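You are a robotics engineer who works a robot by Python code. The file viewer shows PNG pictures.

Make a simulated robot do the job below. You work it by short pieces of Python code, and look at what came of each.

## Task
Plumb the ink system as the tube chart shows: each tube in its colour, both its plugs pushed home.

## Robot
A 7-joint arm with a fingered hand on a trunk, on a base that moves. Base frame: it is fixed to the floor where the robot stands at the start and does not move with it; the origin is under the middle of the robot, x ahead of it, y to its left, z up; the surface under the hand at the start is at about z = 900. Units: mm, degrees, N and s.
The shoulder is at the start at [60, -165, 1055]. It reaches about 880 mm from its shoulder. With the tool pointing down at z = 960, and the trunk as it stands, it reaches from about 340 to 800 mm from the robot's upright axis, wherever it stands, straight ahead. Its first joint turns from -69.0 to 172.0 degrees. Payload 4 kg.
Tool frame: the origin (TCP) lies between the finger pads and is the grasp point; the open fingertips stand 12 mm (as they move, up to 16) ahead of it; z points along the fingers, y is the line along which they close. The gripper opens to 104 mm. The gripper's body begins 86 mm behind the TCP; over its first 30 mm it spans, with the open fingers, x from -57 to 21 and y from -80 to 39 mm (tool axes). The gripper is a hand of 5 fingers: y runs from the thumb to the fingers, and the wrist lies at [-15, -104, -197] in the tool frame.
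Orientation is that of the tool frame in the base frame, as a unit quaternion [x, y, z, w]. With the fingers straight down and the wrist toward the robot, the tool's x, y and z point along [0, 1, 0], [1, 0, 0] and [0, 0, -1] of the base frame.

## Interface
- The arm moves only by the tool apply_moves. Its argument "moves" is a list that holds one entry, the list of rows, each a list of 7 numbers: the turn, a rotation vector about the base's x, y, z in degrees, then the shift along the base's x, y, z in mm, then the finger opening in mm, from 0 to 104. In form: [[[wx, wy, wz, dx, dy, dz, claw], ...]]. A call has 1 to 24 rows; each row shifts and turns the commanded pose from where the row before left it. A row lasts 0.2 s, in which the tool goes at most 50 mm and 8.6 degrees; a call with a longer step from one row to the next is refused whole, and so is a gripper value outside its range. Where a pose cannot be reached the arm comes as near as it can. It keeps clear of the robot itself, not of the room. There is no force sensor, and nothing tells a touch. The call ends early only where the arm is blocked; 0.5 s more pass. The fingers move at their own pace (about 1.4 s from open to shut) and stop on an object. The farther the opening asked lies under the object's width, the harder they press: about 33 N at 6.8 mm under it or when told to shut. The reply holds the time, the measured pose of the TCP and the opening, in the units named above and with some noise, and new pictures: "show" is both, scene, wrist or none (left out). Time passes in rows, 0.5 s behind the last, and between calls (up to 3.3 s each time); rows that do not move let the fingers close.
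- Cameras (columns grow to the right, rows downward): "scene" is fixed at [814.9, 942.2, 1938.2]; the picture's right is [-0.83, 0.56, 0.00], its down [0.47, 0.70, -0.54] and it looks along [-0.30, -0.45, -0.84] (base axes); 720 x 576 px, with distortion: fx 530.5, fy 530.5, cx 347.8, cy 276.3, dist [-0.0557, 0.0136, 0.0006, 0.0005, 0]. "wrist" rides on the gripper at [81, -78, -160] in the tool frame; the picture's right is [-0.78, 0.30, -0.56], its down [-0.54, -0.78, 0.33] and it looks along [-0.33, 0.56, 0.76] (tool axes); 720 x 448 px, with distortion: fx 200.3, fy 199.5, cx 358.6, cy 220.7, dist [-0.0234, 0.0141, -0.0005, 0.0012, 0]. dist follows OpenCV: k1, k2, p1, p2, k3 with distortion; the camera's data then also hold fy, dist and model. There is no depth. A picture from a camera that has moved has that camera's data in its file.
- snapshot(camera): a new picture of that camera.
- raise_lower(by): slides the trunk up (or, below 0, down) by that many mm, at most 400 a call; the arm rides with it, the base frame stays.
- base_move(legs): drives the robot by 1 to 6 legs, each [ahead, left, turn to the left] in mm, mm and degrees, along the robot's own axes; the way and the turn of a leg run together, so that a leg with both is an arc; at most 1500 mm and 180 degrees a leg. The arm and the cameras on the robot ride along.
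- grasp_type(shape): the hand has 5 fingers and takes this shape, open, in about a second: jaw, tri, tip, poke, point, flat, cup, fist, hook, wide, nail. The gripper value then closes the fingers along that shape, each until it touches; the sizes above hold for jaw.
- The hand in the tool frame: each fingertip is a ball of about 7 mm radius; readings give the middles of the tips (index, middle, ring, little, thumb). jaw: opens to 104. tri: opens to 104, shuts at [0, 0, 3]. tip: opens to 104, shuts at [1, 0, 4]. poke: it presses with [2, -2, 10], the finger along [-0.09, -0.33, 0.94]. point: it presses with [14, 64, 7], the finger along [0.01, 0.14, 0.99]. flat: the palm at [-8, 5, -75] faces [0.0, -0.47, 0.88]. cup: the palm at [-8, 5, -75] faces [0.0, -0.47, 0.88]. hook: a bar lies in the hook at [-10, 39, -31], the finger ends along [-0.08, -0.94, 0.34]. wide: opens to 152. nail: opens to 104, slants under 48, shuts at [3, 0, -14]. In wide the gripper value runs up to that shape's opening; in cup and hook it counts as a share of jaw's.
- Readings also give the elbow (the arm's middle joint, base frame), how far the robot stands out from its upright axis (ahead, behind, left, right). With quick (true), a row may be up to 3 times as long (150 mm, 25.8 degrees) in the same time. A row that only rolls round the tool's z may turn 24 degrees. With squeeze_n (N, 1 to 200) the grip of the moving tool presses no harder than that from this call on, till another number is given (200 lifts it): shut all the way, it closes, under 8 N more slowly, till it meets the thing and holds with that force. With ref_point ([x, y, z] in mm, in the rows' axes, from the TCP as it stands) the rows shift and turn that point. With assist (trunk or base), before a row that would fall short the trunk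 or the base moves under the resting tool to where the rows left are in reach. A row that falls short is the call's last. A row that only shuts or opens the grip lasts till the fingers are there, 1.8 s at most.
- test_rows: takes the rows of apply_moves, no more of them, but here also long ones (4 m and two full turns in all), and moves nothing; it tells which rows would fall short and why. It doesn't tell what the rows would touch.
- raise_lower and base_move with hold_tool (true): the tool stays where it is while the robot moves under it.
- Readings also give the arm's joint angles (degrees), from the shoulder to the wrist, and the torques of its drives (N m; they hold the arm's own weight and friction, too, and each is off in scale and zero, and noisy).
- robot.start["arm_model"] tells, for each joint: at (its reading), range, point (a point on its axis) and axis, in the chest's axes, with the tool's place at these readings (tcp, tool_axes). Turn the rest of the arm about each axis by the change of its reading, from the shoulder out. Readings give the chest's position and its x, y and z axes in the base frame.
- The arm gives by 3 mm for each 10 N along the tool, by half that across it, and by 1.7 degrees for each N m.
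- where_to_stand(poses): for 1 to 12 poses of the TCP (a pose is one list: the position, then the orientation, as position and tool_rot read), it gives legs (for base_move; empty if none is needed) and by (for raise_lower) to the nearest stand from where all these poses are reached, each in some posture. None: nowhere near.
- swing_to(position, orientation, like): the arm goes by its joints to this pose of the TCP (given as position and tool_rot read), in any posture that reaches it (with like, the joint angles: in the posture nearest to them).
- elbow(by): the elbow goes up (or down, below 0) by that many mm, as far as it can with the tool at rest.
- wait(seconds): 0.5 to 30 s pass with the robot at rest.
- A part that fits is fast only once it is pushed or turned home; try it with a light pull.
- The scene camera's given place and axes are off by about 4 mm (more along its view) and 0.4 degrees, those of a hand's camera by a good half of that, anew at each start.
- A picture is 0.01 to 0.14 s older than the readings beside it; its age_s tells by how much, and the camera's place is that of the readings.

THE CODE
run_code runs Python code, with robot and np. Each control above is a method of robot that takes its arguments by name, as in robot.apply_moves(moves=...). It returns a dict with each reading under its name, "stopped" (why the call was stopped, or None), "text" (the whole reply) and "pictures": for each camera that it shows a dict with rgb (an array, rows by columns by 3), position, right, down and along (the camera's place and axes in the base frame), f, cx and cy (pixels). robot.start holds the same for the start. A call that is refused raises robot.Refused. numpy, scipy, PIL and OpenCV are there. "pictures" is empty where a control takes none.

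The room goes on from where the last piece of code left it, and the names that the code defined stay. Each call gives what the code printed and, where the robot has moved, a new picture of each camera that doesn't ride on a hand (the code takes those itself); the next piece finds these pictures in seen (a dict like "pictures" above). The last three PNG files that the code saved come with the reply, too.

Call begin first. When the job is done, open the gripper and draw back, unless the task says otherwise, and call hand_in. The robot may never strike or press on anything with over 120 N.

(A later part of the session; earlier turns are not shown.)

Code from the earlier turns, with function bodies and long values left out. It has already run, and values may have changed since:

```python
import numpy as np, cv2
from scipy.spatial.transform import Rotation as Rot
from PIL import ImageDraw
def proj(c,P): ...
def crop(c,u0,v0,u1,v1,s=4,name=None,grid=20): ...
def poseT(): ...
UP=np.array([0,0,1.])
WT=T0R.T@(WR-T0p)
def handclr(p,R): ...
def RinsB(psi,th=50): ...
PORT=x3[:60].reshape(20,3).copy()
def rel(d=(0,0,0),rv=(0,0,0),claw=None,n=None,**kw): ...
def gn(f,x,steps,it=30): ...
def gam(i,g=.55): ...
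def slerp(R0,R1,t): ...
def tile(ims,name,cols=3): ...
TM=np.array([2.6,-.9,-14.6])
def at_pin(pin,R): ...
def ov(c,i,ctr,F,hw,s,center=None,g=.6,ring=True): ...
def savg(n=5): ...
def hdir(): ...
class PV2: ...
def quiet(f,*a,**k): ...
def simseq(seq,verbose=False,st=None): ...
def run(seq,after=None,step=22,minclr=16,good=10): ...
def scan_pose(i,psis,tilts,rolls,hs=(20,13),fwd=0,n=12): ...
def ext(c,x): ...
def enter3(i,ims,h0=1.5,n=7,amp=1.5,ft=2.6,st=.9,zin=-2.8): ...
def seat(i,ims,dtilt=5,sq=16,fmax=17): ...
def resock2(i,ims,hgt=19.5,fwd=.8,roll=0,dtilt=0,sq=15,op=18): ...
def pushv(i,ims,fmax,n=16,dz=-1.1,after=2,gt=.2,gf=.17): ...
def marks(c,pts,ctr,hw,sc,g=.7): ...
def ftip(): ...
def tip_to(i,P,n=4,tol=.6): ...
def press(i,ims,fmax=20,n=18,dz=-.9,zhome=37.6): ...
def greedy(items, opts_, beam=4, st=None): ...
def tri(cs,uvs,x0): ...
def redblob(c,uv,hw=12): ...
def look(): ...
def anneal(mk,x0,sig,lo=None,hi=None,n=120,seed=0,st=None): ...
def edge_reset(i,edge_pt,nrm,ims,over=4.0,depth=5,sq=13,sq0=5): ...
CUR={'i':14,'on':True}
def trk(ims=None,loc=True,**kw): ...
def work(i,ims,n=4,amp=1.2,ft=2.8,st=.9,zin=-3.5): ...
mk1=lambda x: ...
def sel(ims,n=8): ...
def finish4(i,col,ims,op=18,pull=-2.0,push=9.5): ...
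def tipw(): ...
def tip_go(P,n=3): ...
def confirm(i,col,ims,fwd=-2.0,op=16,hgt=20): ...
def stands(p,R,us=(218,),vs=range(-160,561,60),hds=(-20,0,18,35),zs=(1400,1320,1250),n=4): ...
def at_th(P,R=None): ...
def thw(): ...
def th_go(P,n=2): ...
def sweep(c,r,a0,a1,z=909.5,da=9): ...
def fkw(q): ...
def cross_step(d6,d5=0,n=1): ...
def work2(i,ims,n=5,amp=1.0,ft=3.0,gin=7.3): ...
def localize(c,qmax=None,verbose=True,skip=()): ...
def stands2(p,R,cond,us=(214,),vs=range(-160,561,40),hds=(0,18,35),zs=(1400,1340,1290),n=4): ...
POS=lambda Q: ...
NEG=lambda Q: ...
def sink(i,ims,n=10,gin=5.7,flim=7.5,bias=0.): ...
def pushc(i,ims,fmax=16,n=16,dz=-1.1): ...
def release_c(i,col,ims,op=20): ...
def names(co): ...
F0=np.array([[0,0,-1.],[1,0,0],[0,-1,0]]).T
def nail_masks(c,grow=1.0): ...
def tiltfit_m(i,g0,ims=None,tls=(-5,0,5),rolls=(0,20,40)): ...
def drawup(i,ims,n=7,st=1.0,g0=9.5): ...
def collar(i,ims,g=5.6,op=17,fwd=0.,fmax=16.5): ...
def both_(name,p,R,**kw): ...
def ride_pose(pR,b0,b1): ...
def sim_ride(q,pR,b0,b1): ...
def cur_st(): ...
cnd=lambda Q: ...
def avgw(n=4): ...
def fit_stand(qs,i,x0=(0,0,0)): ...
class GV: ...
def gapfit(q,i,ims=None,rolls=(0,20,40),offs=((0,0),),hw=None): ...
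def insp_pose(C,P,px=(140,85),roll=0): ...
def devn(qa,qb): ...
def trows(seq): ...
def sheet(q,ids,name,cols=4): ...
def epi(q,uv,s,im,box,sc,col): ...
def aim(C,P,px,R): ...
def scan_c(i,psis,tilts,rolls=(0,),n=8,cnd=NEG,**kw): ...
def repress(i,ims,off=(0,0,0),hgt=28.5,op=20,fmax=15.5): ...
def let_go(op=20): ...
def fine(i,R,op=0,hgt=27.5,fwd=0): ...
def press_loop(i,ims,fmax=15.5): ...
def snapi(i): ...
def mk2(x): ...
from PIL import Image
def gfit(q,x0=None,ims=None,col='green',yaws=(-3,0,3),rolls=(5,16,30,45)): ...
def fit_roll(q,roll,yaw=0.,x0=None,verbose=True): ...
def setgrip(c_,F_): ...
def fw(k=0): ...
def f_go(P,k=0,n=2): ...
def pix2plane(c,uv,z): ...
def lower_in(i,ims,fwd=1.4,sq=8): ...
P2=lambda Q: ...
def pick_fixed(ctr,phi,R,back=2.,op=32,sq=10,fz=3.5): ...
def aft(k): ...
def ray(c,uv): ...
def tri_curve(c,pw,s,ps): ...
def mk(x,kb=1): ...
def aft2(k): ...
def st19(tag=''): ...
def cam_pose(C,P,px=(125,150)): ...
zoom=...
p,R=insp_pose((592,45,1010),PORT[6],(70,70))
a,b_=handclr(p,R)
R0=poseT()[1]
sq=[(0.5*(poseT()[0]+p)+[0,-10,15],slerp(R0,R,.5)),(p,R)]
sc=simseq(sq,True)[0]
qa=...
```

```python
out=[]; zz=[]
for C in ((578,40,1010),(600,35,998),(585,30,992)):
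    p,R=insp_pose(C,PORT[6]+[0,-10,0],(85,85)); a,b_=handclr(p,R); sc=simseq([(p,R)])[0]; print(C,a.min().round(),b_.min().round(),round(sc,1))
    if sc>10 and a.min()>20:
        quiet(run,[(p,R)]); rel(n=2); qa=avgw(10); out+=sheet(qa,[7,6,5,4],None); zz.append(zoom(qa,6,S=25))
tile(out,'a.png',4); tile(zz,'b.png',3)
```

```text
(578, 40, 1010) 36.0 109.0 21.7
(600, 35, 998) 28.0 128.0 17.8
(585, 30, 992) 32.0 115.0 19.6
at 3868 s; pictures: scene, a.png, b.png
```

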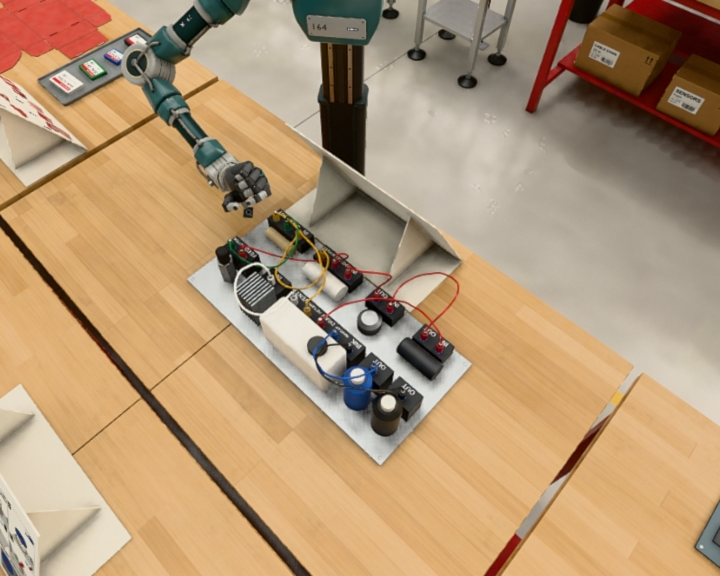

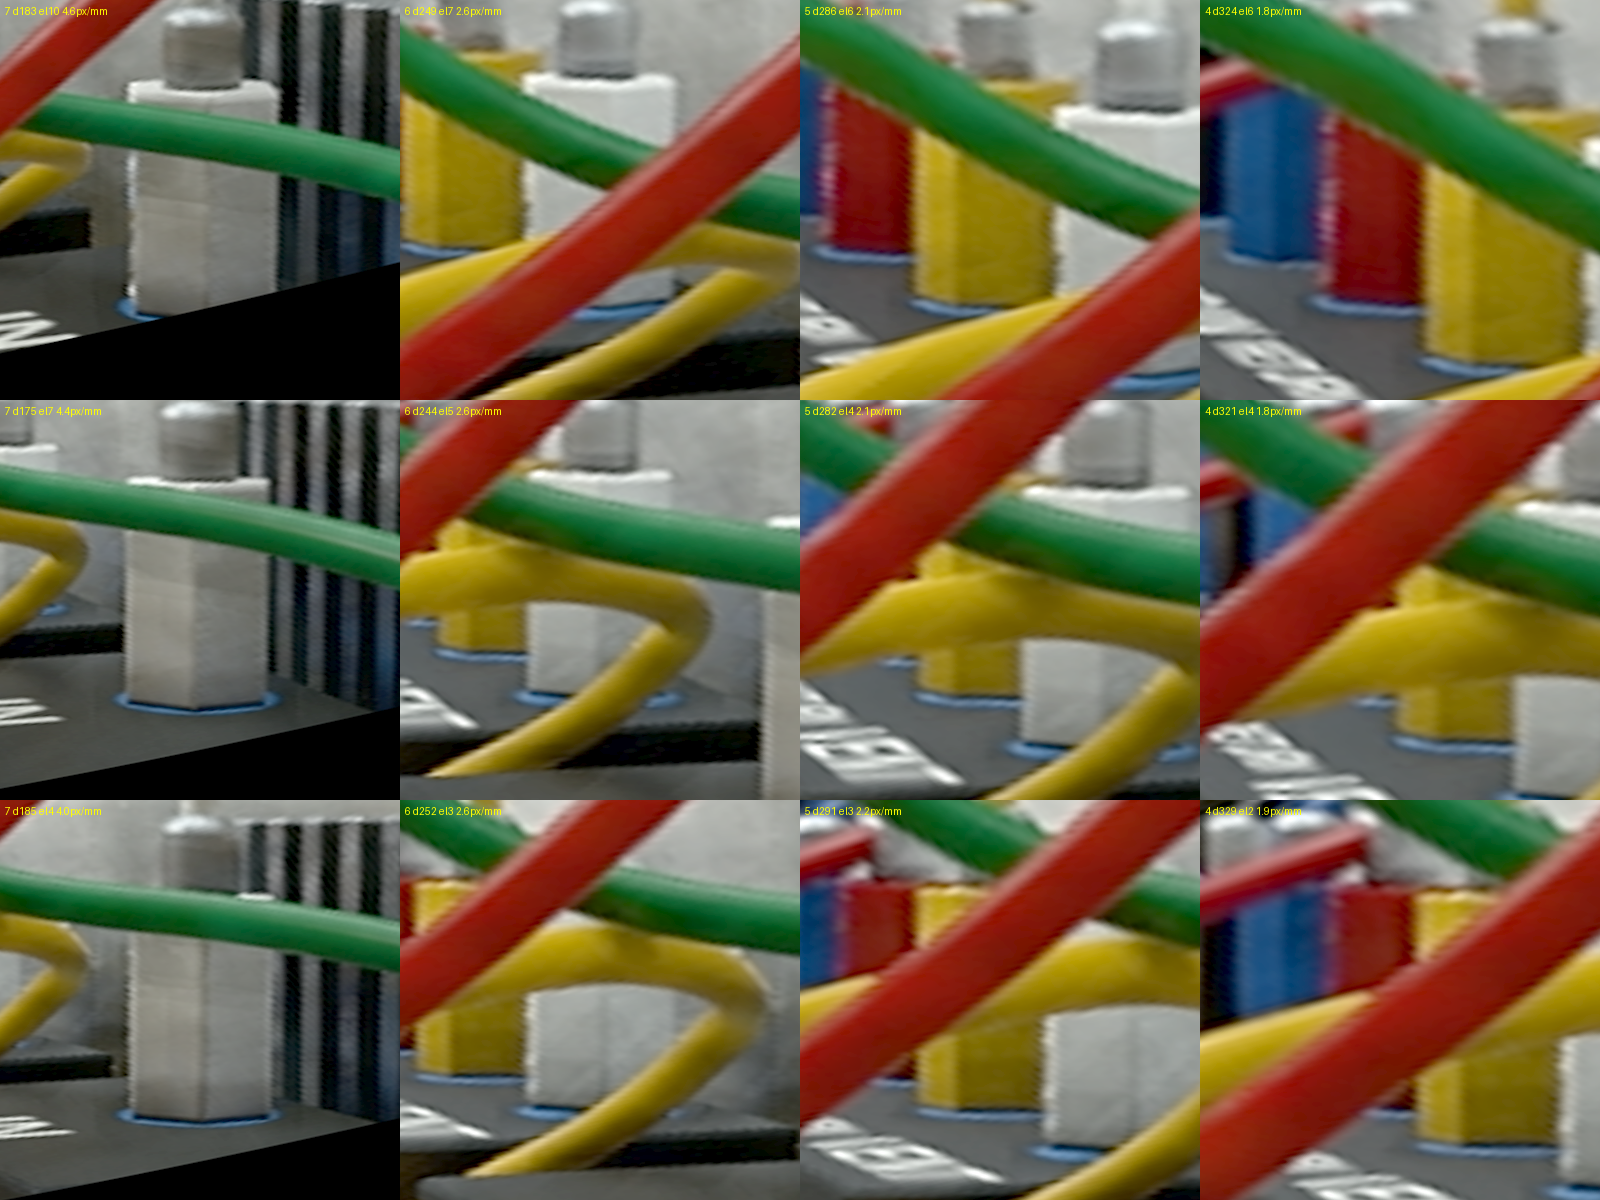

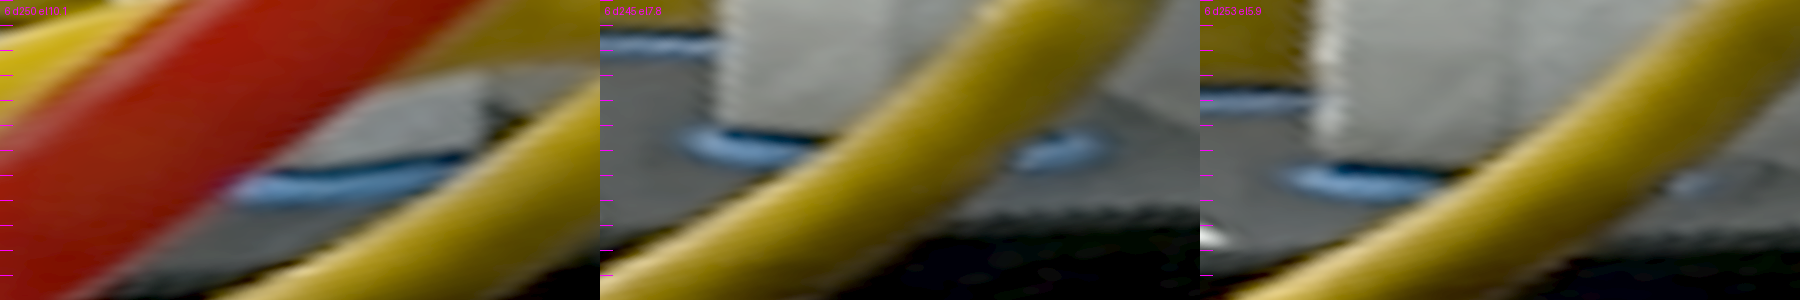

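```python
scan_pose(6,range(-30,100,10),(35,45,55,62),(0,),hs=(28,24),n=20)
s=savg(6); crop(s,250,240,350,340,9).save('a.png')
```

```text
3.8 50 62 0 [-1, -2, 17, 32, 37, 27, 12, 37, 51, 41, 63, 47, 4, 6, 10, 17, 35] 11.0 145.0
3.6 50 55 0 [-1, -2, 17, 34, 39, 27, 13, 37, 49, 40, 62, 48, 4, 9, 13, 24, 40] 29.0 151.0
3.3 40 35 0 [-1, -2, 14, 33, 40, 22, 14, 28, 37, 33, 55, 48, 3, 17, 23, 40, 39] 51.0 148.0
3.0 50 45 0 [-1, -2, 18, 36, 40, 27, 14, 36, 44, 37, 60, 49, 3, 13, 17, 32, 39] 46.0 163.0
2.5 40 45 0 [-1, -2, 14, 34, 40, 25, 14, 33, 42, 36, 59, 49, 3, 14, 20, 34, 41] 49.0 132.0
2.4 20 55 0 [-1, -2, 3, 23, 39, 19, 13, 31, 43, 39, 60, 48, 2, 23, 25, 36, 43] 27.0 66.0
2.3 50 35 0 [-1, -2, 19, 38, 40, 26, 14, 32, 39, 33, 56, 49, 2, 15, 20, 37, 38] 50.0 173.0
2.1 20 45 0 [-1, -2, 3, 23, 39, 18, 14, 26, 38, 36, 56, 48, 2, 23, 29, 40, 44] 57.0 80.0
1.9 40 55 0 [-1, -2, 15, 32, 39, 27, 13, 37, 47, 40, 62, 48, 2, 12, 18, 25, 43] 41.0 119.0
1.9 20 35 0 [-1, -2, 2, 22, 39, 17, 12, 22, 34, 32, 52, 44, 2, 22, 29, 45, 42] 55.0 99.0
1.7 20 62 0 [-1, -2, 4, 24, 36, 20, 12, 34, 46, 42, 63, 47, 3, 21, 23, 33, 42] 5.0 59.0
1.6 40 62 0 [-1, -2, 15, 30, 38, 27, 12, 37, 50, 41, 63, 47, 2, 11, 14, 19, 41] 35.0 112.0
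0.7 30 35 0 [-1, -2, 8, 28, 40, 19, 14, 25, 35, 33, 53, 46, 1, 19, 25, 42, 41] 53.0 121.0
0.2 30 45 0 [-1, -2, 9, 29, 40, 21, 14, 30, 40, 36, 58, 49, 0, 18, 25, 36, 43] 53.0 103.0
-0.1 30 55 0 [-1, -2, 9, 30, 39, 23, 13, 34, 45, 39, 62, 48, 0, 17, 21, 30, 43] 32.0 89.0
-0.2 30 62 0 [-1, -2, 9, 28, 37, 24, 12, 37, 48, 42, 63, 47, 0, 17, 17, 25, 42] 13.0 82.0
-0.8 60 55 0 [-1, -3, 18, 35, 39, 27, 13, 37, 50, 39, 62, 48, -1, 8, 10, 22, 35] 6.0 172.0
-1.5 60 45 0 [-1, -3, 18, 37, 40, 27, 14, 37, 46, 37, 60, 49, -1, 13, 16, 30, 36] 23.0 173.0
-1.8 -20 35 0 [-1, -2, -2, 5, 25, 2, 5, 17, 33, 32, 49, 34, 19, 33, 36, 54, 41] 62.0 53.0
-1.9 10 62 0 [-1, -2, -2, 17, 34, 16, 12, 31, 44, 41, 61, 46, 8, 27, 30, 42, 42] 14.0 51.0
at 3868 s; pictures: a.png
```

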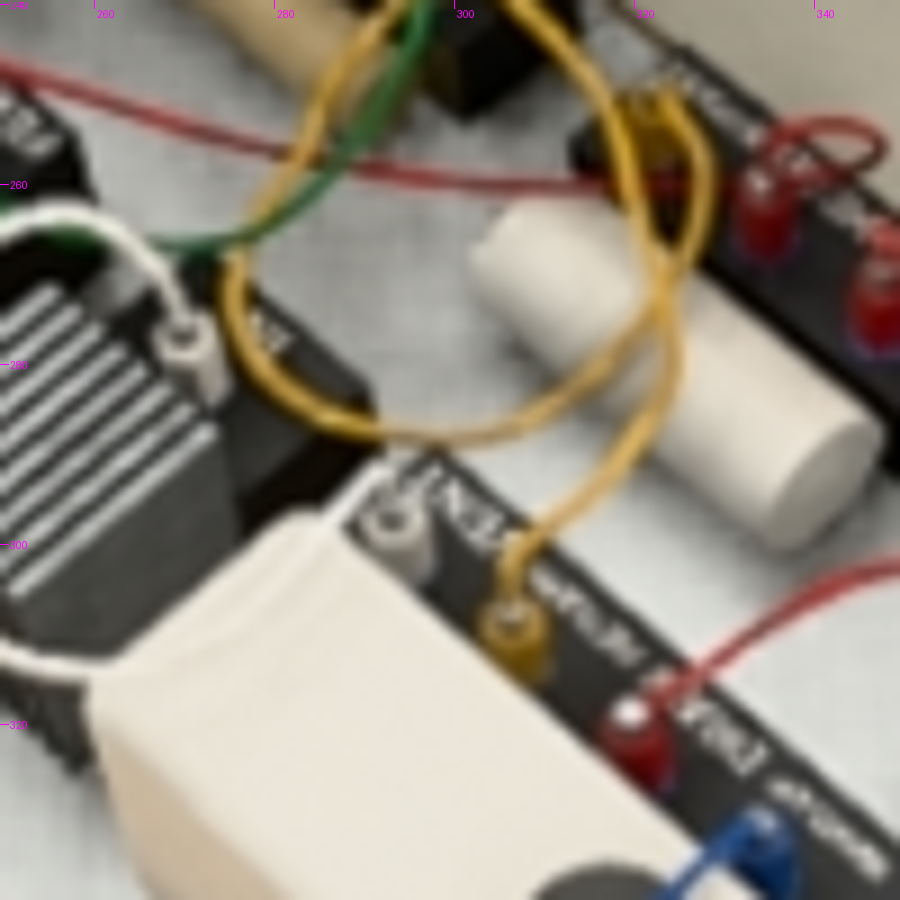

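```python
c=avgw(4); Image.fromarray(c['rgb']).resize((1440,896),Image.LANCZOS).save('a.png'); im=crop(s,220,200,350,330,8); im.save('b.png')
scan_pose(6,range(25,60,5),(15,25,35),(-12,0,12),hs=(28,24),n=24)
```

```text
6.3 30 25 -12 [-1, -1, 6, 22, 36, 10, 12, 17, 24, 27, 44, 40, 7, 20, 26, 45, 40] 56.0 120.0
5.9 35 35 -12 [-1, -1, 10, 26, 40, 15, 12, 25, 33, 32, 52, 45, 6, 21, 27, 45, 44] 56.0 129.0
5.9 30 35 -12 [-1, -1, 7, 24, 38, 13, 12, 23, 31, 32, 51, 43, 6, 22, 28, 47, 44] 57.0 118.0
5.4 30 15 -12 [-1, -1, 5, 20, 33, 8, 8, 10, 18, 22, 37, 34, 6, 19, 24, 43, 37] 54.0 130.0
5.2 35 25 -12 [-1, -1, 9, 25, 38, 12, 12, 19, 26, 27, 46, 42, 5, 19, 25, 44, 41] 55.0 131.0
4.6 40 15 0 [-1, -2, 12, 30, 41, 16, 9, 17, 24, 24, 44, 39, 5, 15, 20, 38, 36] 49.0 171.0
4.5 40 35 -12 [-1, -1, 11, 27, 40, 17, 12, 26, 35, 33, 54, 47, 4, 20, 25, 44, 43] 55.0 141.0
4.4 45 35 12 [0, -2, 18, 40, 41, 29, 13, 29, 39, 32, 54, 47, 4, 8, 13, 28, 34] 45.0 168.0
4.4 35 15 -12 [-1, -1, 8, 23, 35, 9, 10, 13, 18, 22, 38, 36, 4, 18, 24, 43, 37] 54.0 139.0
4.2 45 35 0 [-1, -2, 16, 36, 40, 24, 14, 30, 38, 33, 55, 49, 4, 16, 21, 38, 38] 51.0 162.0
4.2 25 35 -12 [-1, -1, 4, 21, 36, 11, 12, 20, 30, 31, 49, 42, 6, 24, 29, 48, 44] 58.0 109.0
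4.1 40 25 0 [-1, -2, 13, 32, 41, 19, 12, 23, 31, 29, 49, 44, 4, 16, 21, 40, 38] 50.0 162.0
3.9 40 15 12 [0, -2, 15, 35, 43, 22, 8, 19, 28, 24, 46, 40, 4, 13, 17, 35, 32] 45.0 186.0
3.9 45 25 12 [0, -2, 18, 39, 42, 26, 11, 25, 34, 29, 51, 44, 4, 11, 16, 33, 33] 46.0 183.0
3.7 40 25 -12 [-1, -1, 12, 28, 40, 14, 12, 22, 28, 27, 47, 43, 4, 18, 24, 43, 41] 54.0 142.0
3.5 45 25 0 [-1, -2, 16, 35, 41, 21, 13, 25, 32, 29, 50, 45, 3, 15, 20, 39, 37] 49.0 175.0
3.4 25 25 -12 [-1, -1, 3, 19, 33, 9, 11, 14, 23, 27, 43, 38, 6, 22, 27, 46, 40] 56.0 111.0
3.3 35 15 0 [-1, -2, 9, 27, 41, 15, 8, 15, 24, 24, 43, 38, 3, 16, 20, 39, 36] 49.0 159.0
3.3 40 35 0 [-1, -2, 14, 33, 40, 22, 14, 28, 37, 33, 55, 48, 3, 17, 23, 40, 39] 51.0 148.0
3.2 40 25 12 [0, -2, 15, 36, 42, 25, 10, 24, 33, 29, 50, 43, 3, 10, 16, 33, 33] 46.0 174.0
3.1 45 15 12 [0, -2, 17, 37, 43, 23, 8, 20, 28, 24, 46, 40, 3, 11, 16, 34, 32] 44.0 185.0
2.8 40 15 -12 [-1, -1, 11, 26, 37, 10, 11, 16, 20, 22, 40, 38, 3, 17, 23, 42, 37] 53.0 150.0
2.8 45 35 -12 [-1, -1, 11, 28, 40, 19, 12, 27, 37, 33, 55, 48, 3, 18, 24, 43, 43] 55.0 154.0
2.6 40 35 12 [0, -2, 16, 37, 41, 27, 13, 28, 38, 32, 54, 47, 3, 8, 14, 29, 35] 46.0 152.0
at 3868 s; pictures: a.png, b.png
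```

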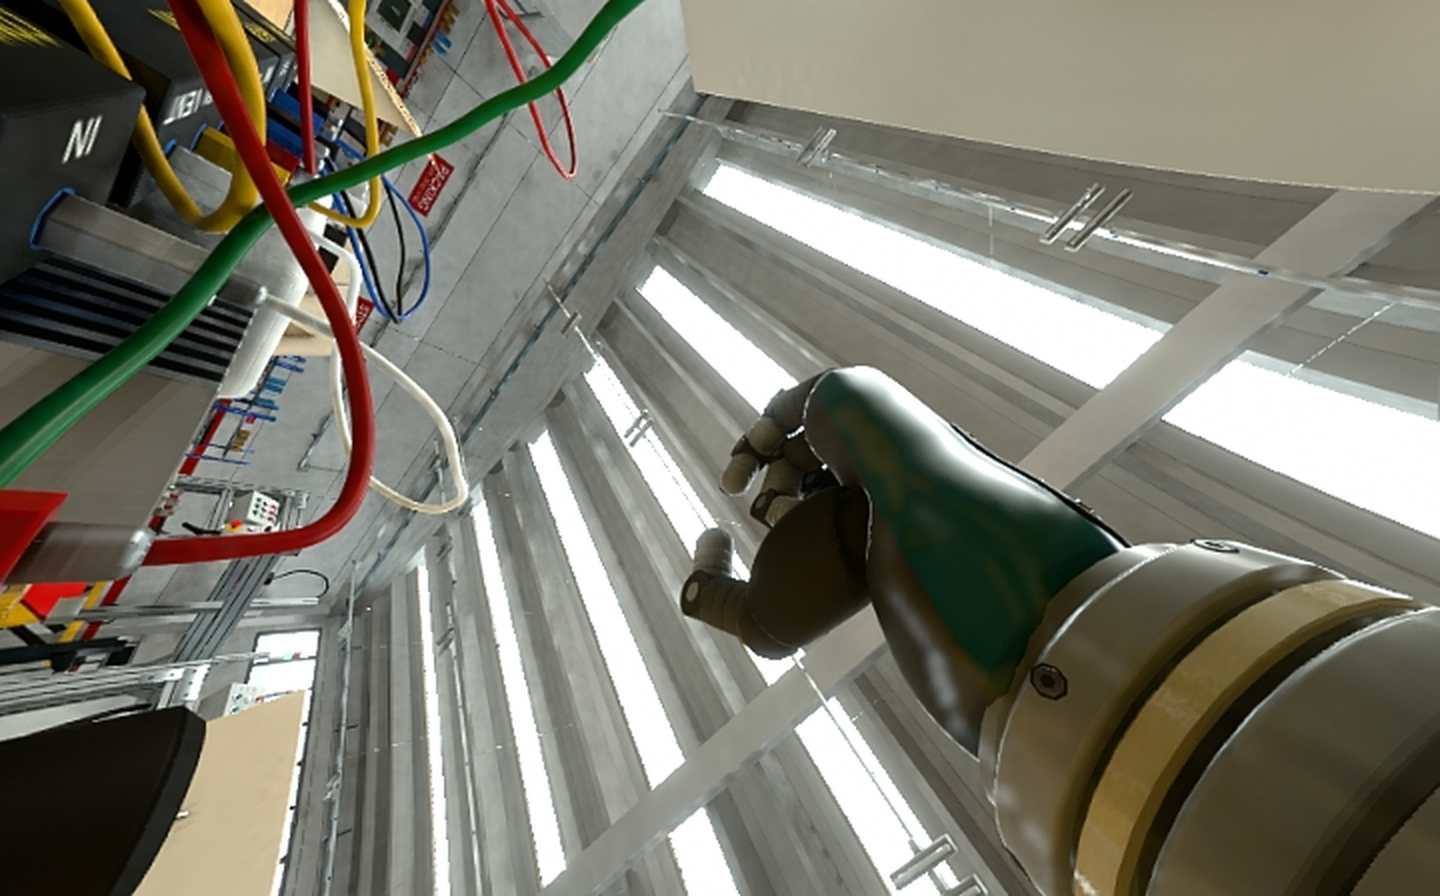

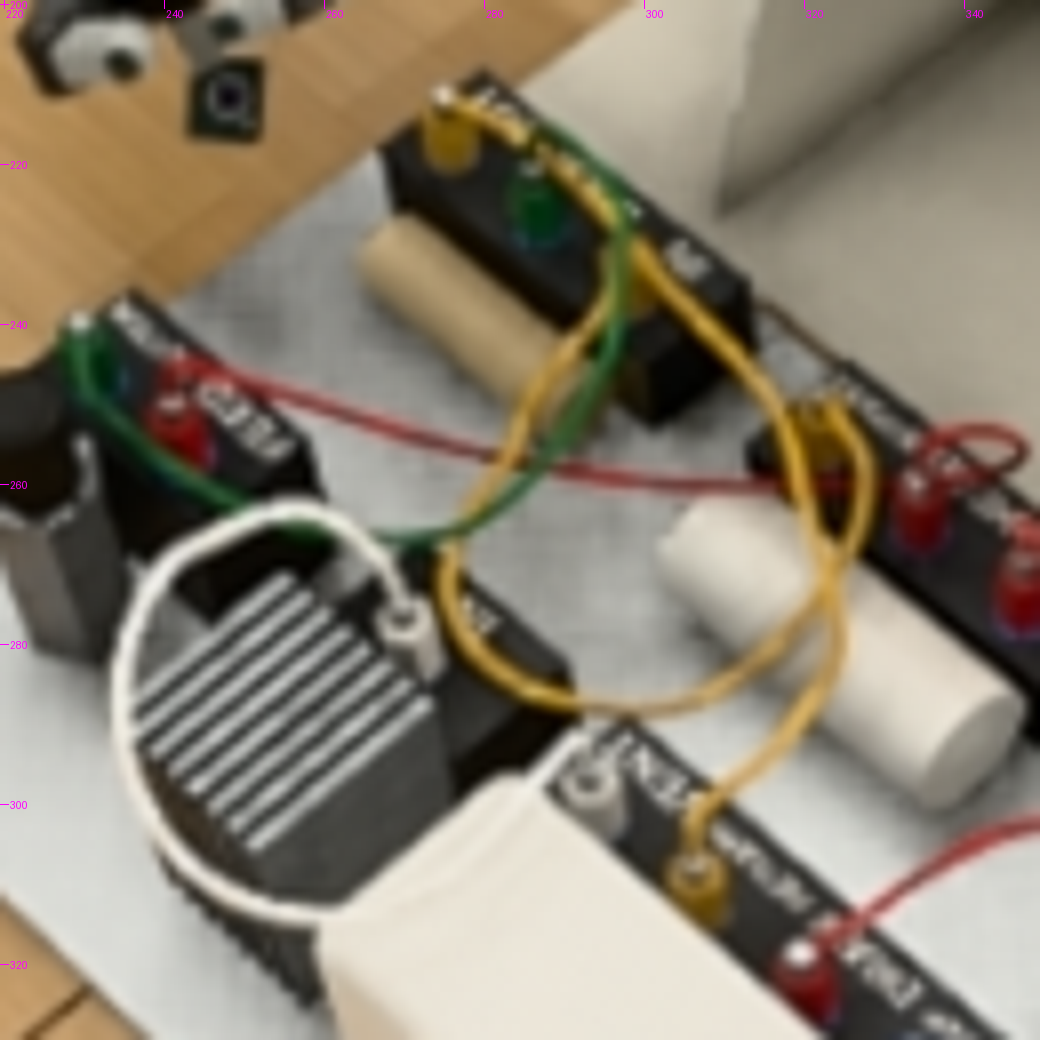

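```python
out=[]
for C in ((597,35,1000),(600,30,985),(585,30,1020)):
    p,R=insp_pose(C,PORT[14],(75,75)); a,b_=handclr(p,R); R0=poseT()[1]; sc=simseq([(p,R)])[0]; print(C,a.min().round(),b_.min().round(),round(sc,1))
    if sc>10 and a.min()>18:
        quiet(run,[(p,R)]); rel(n=2); qa=avgw(10); out+=sheet(qa,[16,15,14,13],None)
tile(out,'a.png',4)
```

```text
(597, 35, 1000) 25.0 91.0 16.4
(600, 30, 985) 20.0 98.0 14.2
(585, 30, 1020) 48.0 80.0 23.8
at 3874 s; pictures: scene, a.png
```

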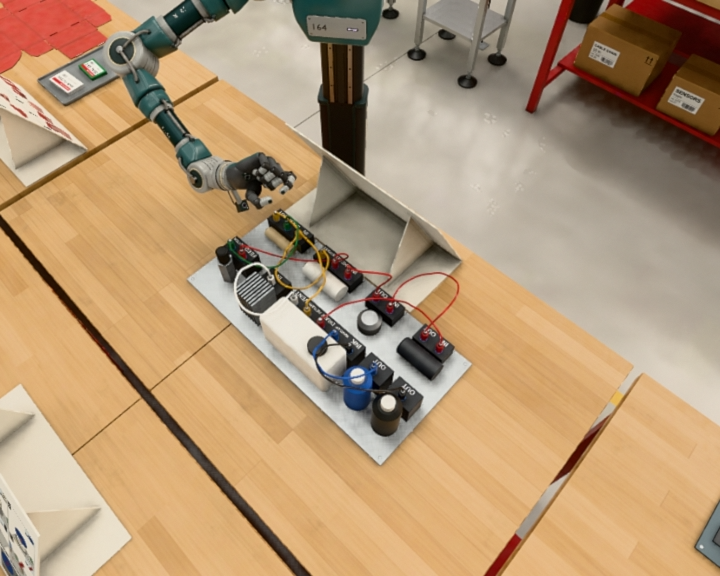

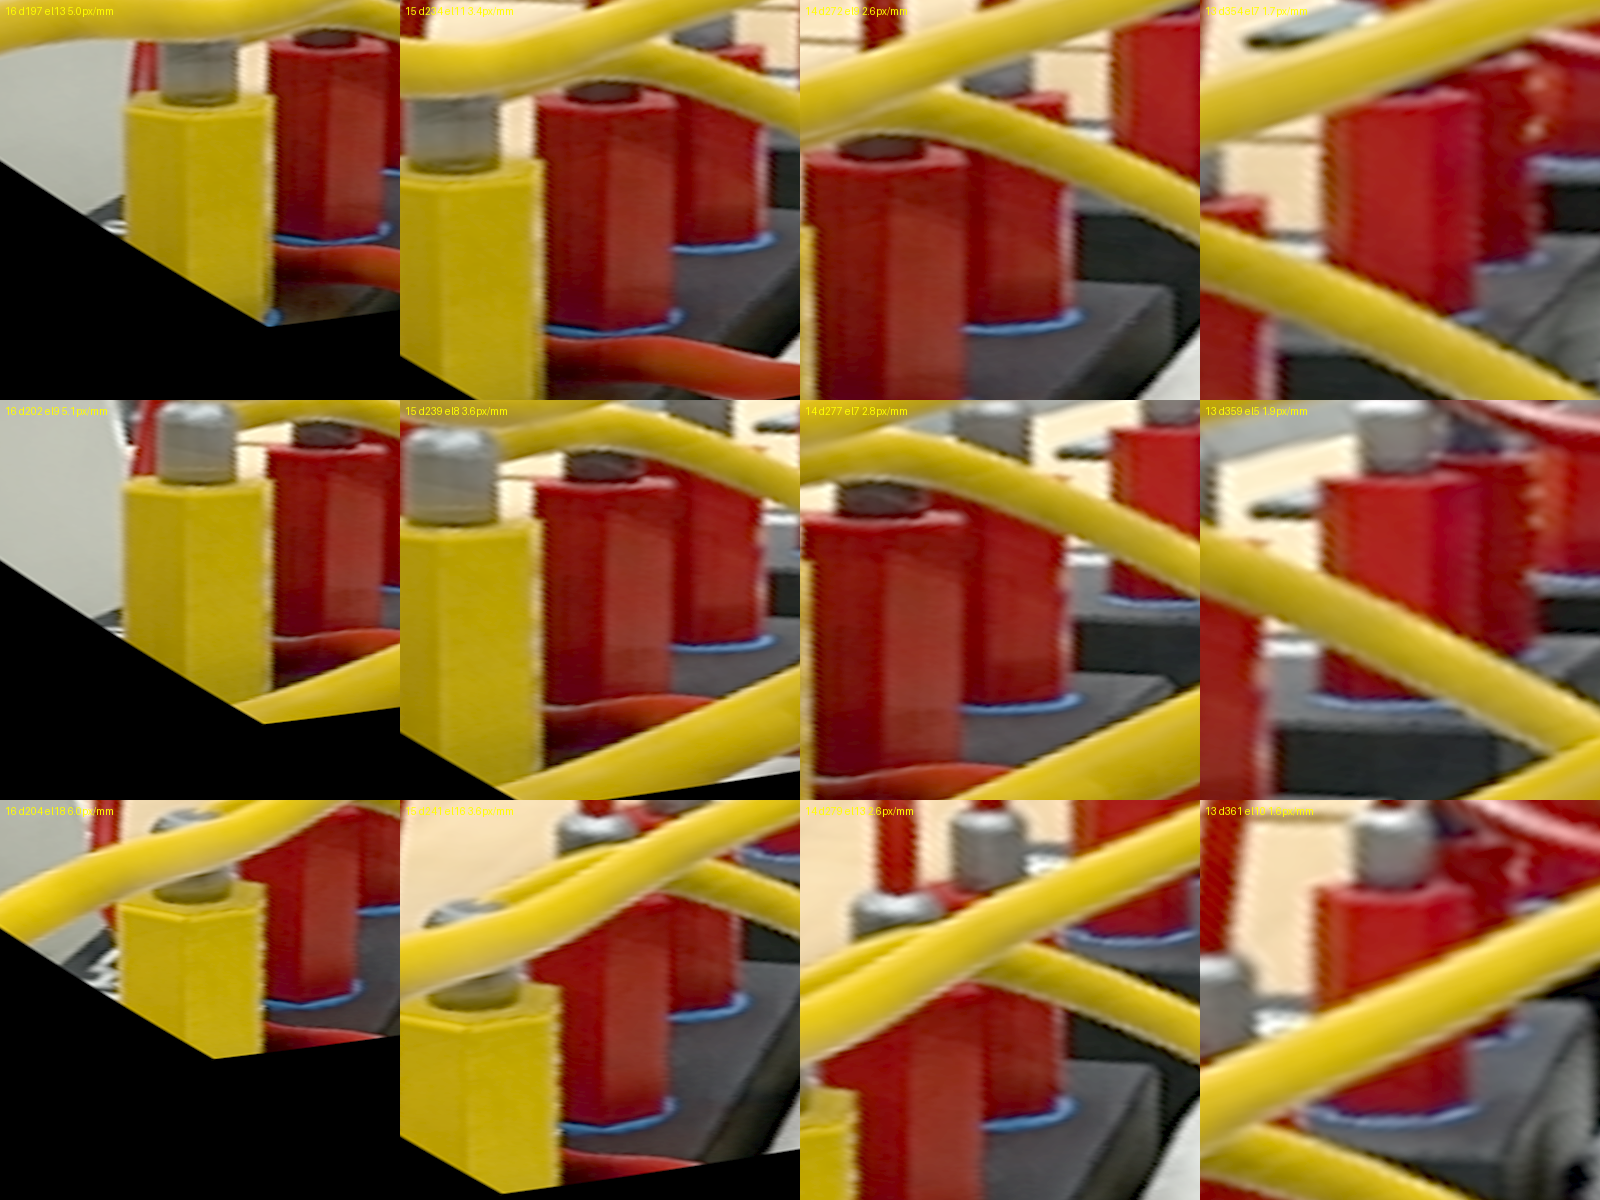

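```python
R0=poseT()[1]; Ri=RinsB(88,58); p0=poseT()[0]
sq=[(p0+[0,-110,10],R0),at_pin([560,-20,1080],slerp(R0,Ri,.5)),at_pin([535,5,1000],Ri),(PORT[19]+[0,-22,31]-Ri@TM,Ri)]; sc=simseq(sq,True)[0]
if sc>12:
    print(run(sq)); CUR.update(i=19,col='yellow',tube=False); qa=avgw(4); ims=[ov(qa,19,PORT[19]+11*UP,F0,26,9,g=.55)]; tile(ims,'a.png')
```

```text
[ 585.   41. 1159.] q[ 54.  71. -93. 106.  36.  60. -56.] clr 70 fing 128 marg 38 j6 53 err 0.0 score 23.4
   [ 560.  -20. 1080.] q[  61.   78. -101.  105.    8.   55.  -33.] clr 77 fing 127 marg 38 j6 55 err 0.0 score 23.4
   [ 535.    5. 1000.] q[  72.   68. -111.  103.  -20.   46.   -4.] clr 98 fing 48 marg 36 j6 46 err 0.0 score 23.5
   [527.  35. 973.] q[  68.   62. -110.   99.  -19.   42.   -6.] clr 74 fing 11 marg 37 j6 42 err 0.0 score 23.4
t 3881.2 tcp [525.52  50.51 966.4 ] q [  68.   61. -110.  100.  -20.   41.   -5.] elb [ 571. -364. 1277.] open 18.1 clr [74. 11.] chest [ 132. -124. 1351.]
True
at 3881 s; pictures: scene, a.png
```

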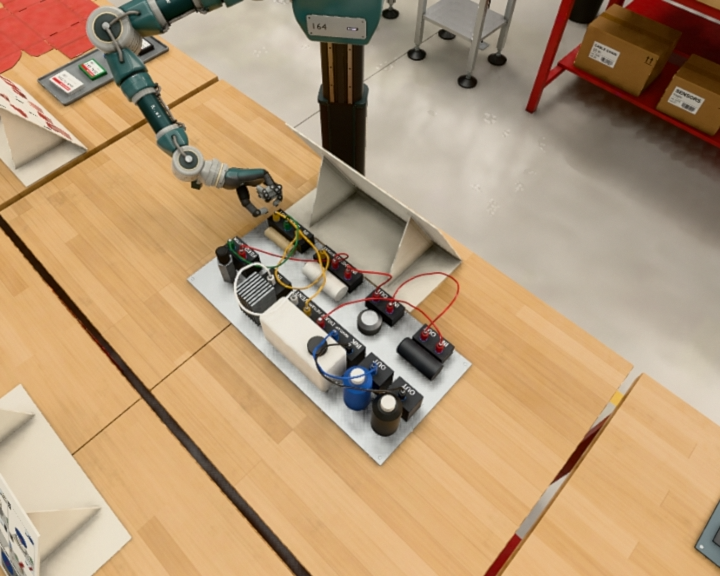

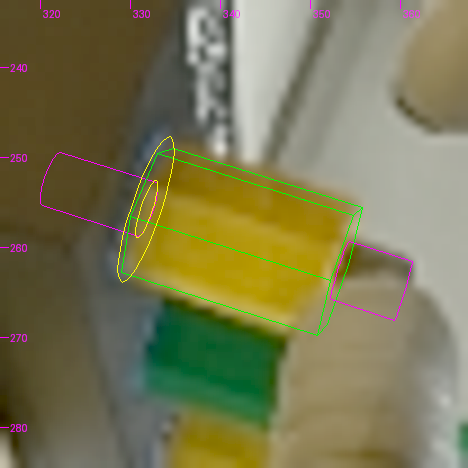

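```python
def plug_off(i,q,ims=None):
    d=PORT[i]+11*UP-q['position']; d/=np.linalg.norm(d); pe=np.cross(UP,d); pe/=np.linalg.norm(pe); up=np.cross(d,pe); m,mi=nail_masks(q); o=[]
    ps=lambda x:(PORT[i]+11*UP+x[0]*pe+x[1]*up,Rot.from_rotvec([0,0,x[2]],degrees=True).as_matrix()@F0)
    for r in (0,15,30,45):
        x=np.array([0,0,r],float)
        for band in (4,2,2):
            pv=PV2(q,*ps(x),mask=m,band=band); x,rr=gn(lambda x:pv.res(*ps(x)),x,[.4,.4,3],it=10)
        o.append(((rr**2).mean(),x))
    e,x=min(o,key=lambda t:t[0]); off=x[0]*pe+x[1]*up; print('off',off.round(1),'roll',round(x[2]),'err',round(e))
    if ims is not None: ims.append(ov(q,i,*ps(x),24,9,g=.55,ring=False))
    return off
ims=[]; off=plug_off(19,qa,ims)
if np.linalg.norm(off)<3: ok=repress(19,ims,off=off,hgt=27.8,op=17,fmax=17)
tile(ims,'a.png',4)
```

```text
off [0.2 0.1 0.2] roll 30 err 51
[-0.91  0.4  -1.07]
(6.9, [4.4, 10.6, -13.2], [3.2, -13.7, -15.8]) [-0.9 -0.7  2.3]
4.3 [-0.3 -0.7  4.7] [-0.1  0.6 28.2] (6.8, [4.4, 10.6, -13.2], [3.2, -13.7, -15.8])
4.2 [-0.2  0.4  3.9] [-0.4  0.8 27.1] (6.8, [2.6, 9.3, -14.1], [1.9, -13.8, -16.1])
6.2 [-1.7 -1.1  6.8] [-0.5  0.5 26.4] (6.6, [3.8, 9.9, -14.3], [1.9, -13.8, -16.1])
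8.4 [-0.7 -1.8  9.6] [-0.8  0.8 26. ] (6.9, [3.8, 9.9, -14.3], [1.9, -13.8, -16.1])
10.4 [-1.5 -1.  10.9] [-1.5  0.6 26.1] (6.9, [3.8, 9.9, -14.3], [1.9, -13.8, -16.1])
13.0 [-0.2 -1.3 13.9] [-1.6  0.6 26. ] (7.0, [3.8, 9.9, -14.3], [1.9, -13.8, -16.1])
13.6 [-0.9  1.7 12.5] [-1.6  0.4 25.9] (7.0, [3.8, 9.9, -14.3], [1.9, -13.8, -16.1])
15.7 [-0.7 -0.4 15.9] [-1.6  0.3 25.7] (6.8, [3.8, 9.9, -14.3], [1.9, -13.8, -16.1])
16.8 [-1.8 -0.3 16.9] [-1.4  0.5 25.2] (7.4, [3.8, 9.9, -14.3], [1.9, -13.8, -16.1])
19.8 [-1.4 -0.5 20. ] [-2.   0.7 26.8] (7.5, [3.8, 9.9, -14.3], [1.1, -13.2, -16.4])
at 3890 s; pictures: scene, a.png
```

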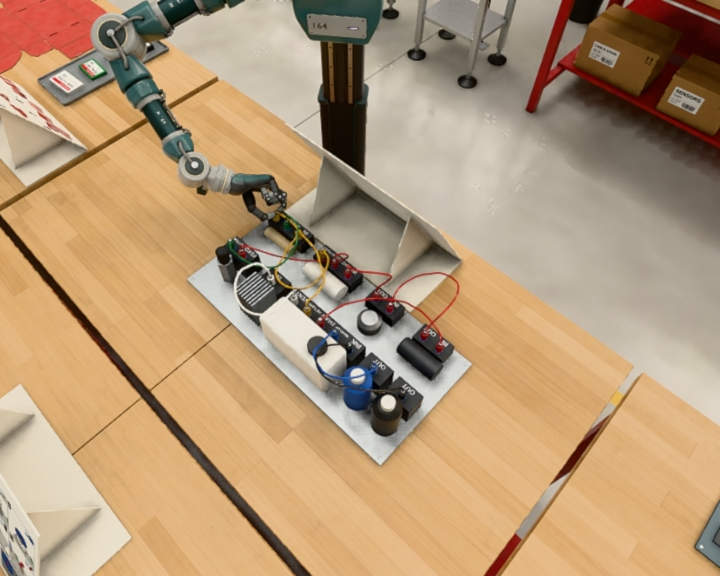

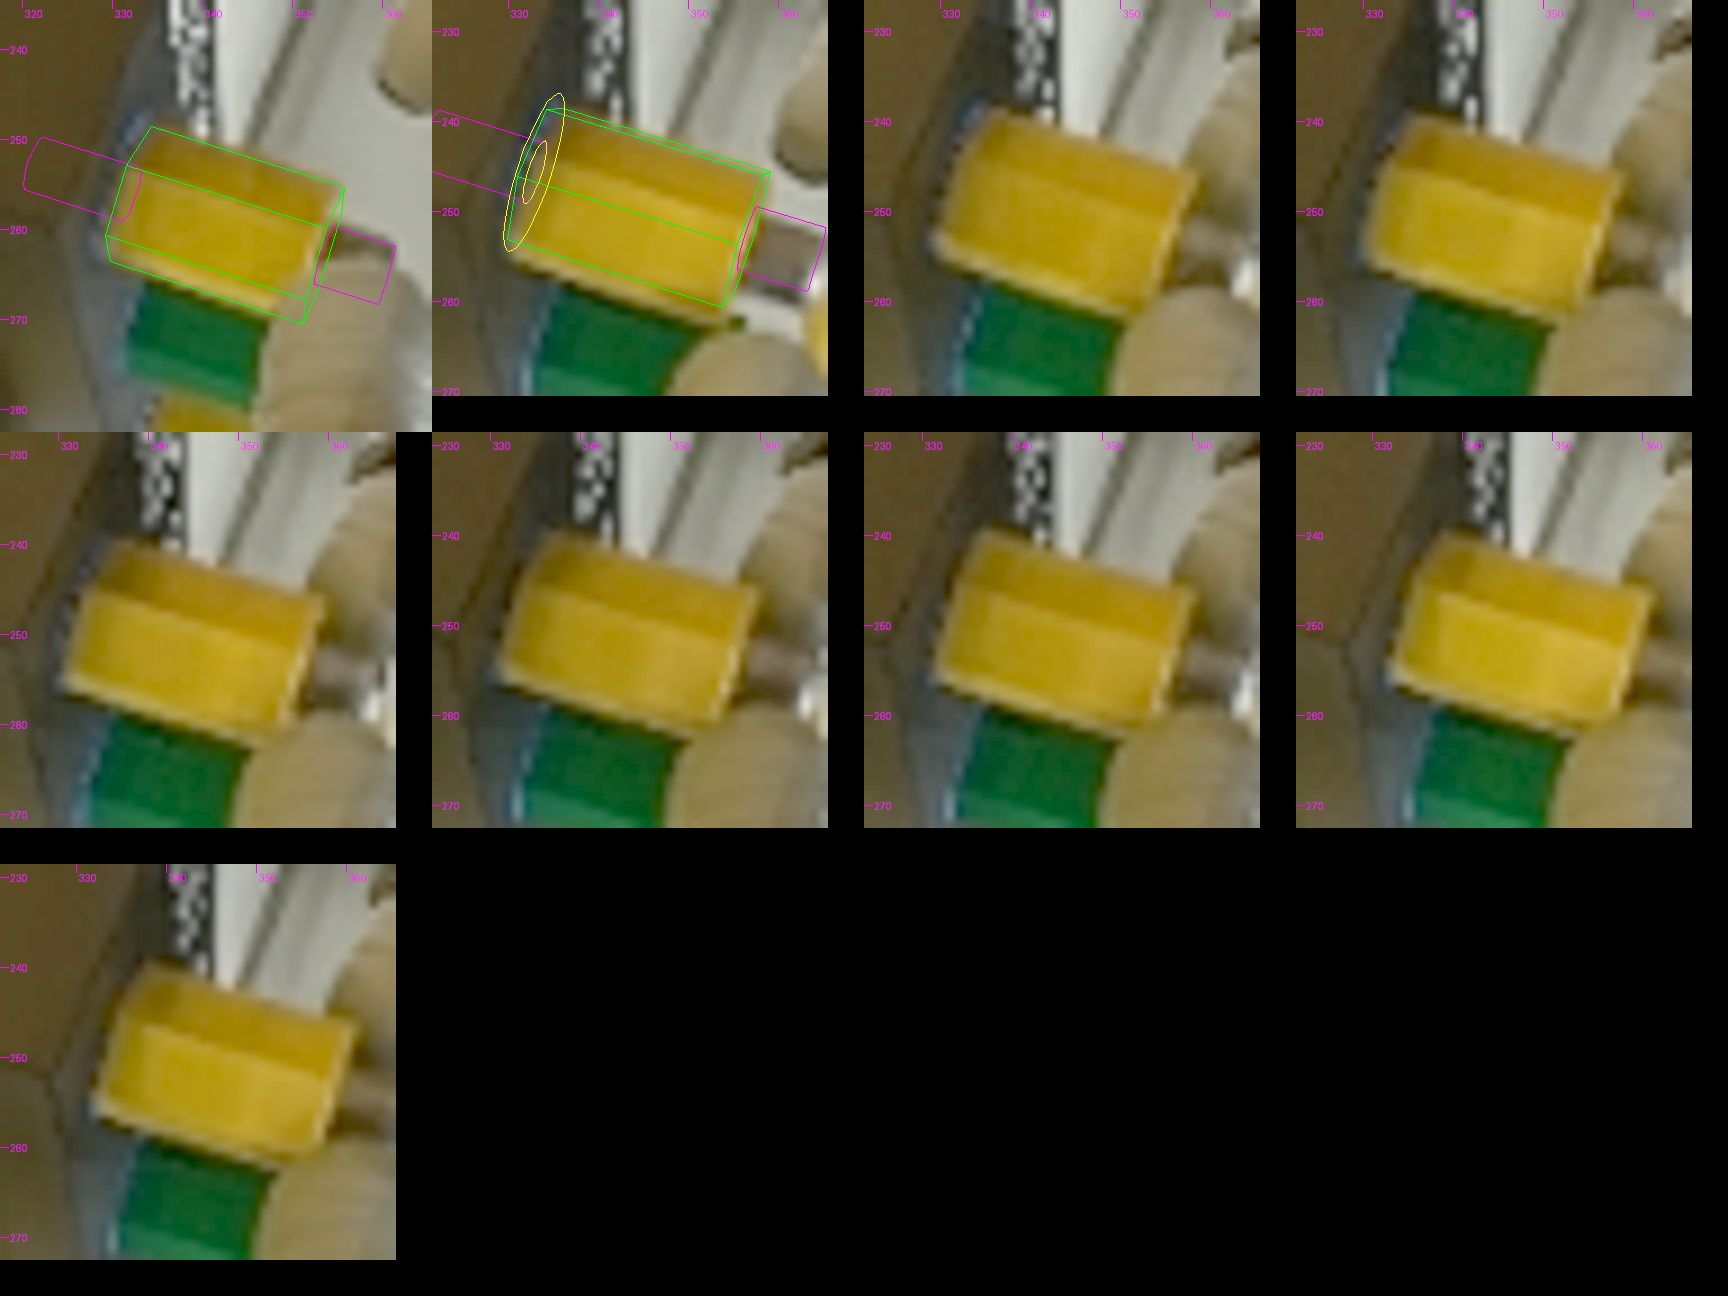

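```python
let_go(17); h=hdir(); rel(-h*25+[0,0,3]); rel(-h*20+[0,0,40])
p,R=insp_pose((585,-35,962),PORT[19]+[0,10,0],(125,110)); R0=poseT()[1]
sq=[(0.5*(poseT()[0]+p)+[0,-30,25],slerp(R0,R,.5)),(p+[0,0,15],R),(p,R)]; sc=simseq(sq,True)[0]
if sc>12:
    print(run(sq)); rel(n=2); qa=avgw(10); tile([zoom(qa,k) for k in (19,18)],'a.png',2); sheet(qa,[19,18,17],'b.png',4)
```

```text
[ 537.   14. 1077.] q[ 60.  71. -98. 102.   2.  59. -25.] clr 76 fing 67 marg 39 j6 47 err 0.0 score 23.4
   [ 548.   80. 1107.] q[ 51.  57. -91.  90.  20.  72. -42.] clr 53 fing 108 marg 43 j6 61 err 0.0 score 23.3
   [ 548.   80. 1092.] q[ 50.  55. -91.  87.  19.  73. -42.] clr 38 fing 96 marg 42 j6 73 err 0.0 score 18.3
t 3901.6 tcp [ 548.17   91.93 1096.7 ] q [ 51.  56. -93.  89.  20.  72. -44.] elb [ 559. -349. 1218.] open 16.6 clr [38. 98.] chest [ 130. -124. 1349.]
True
at 3902 s; pictures: scene, a.png, b.png
```

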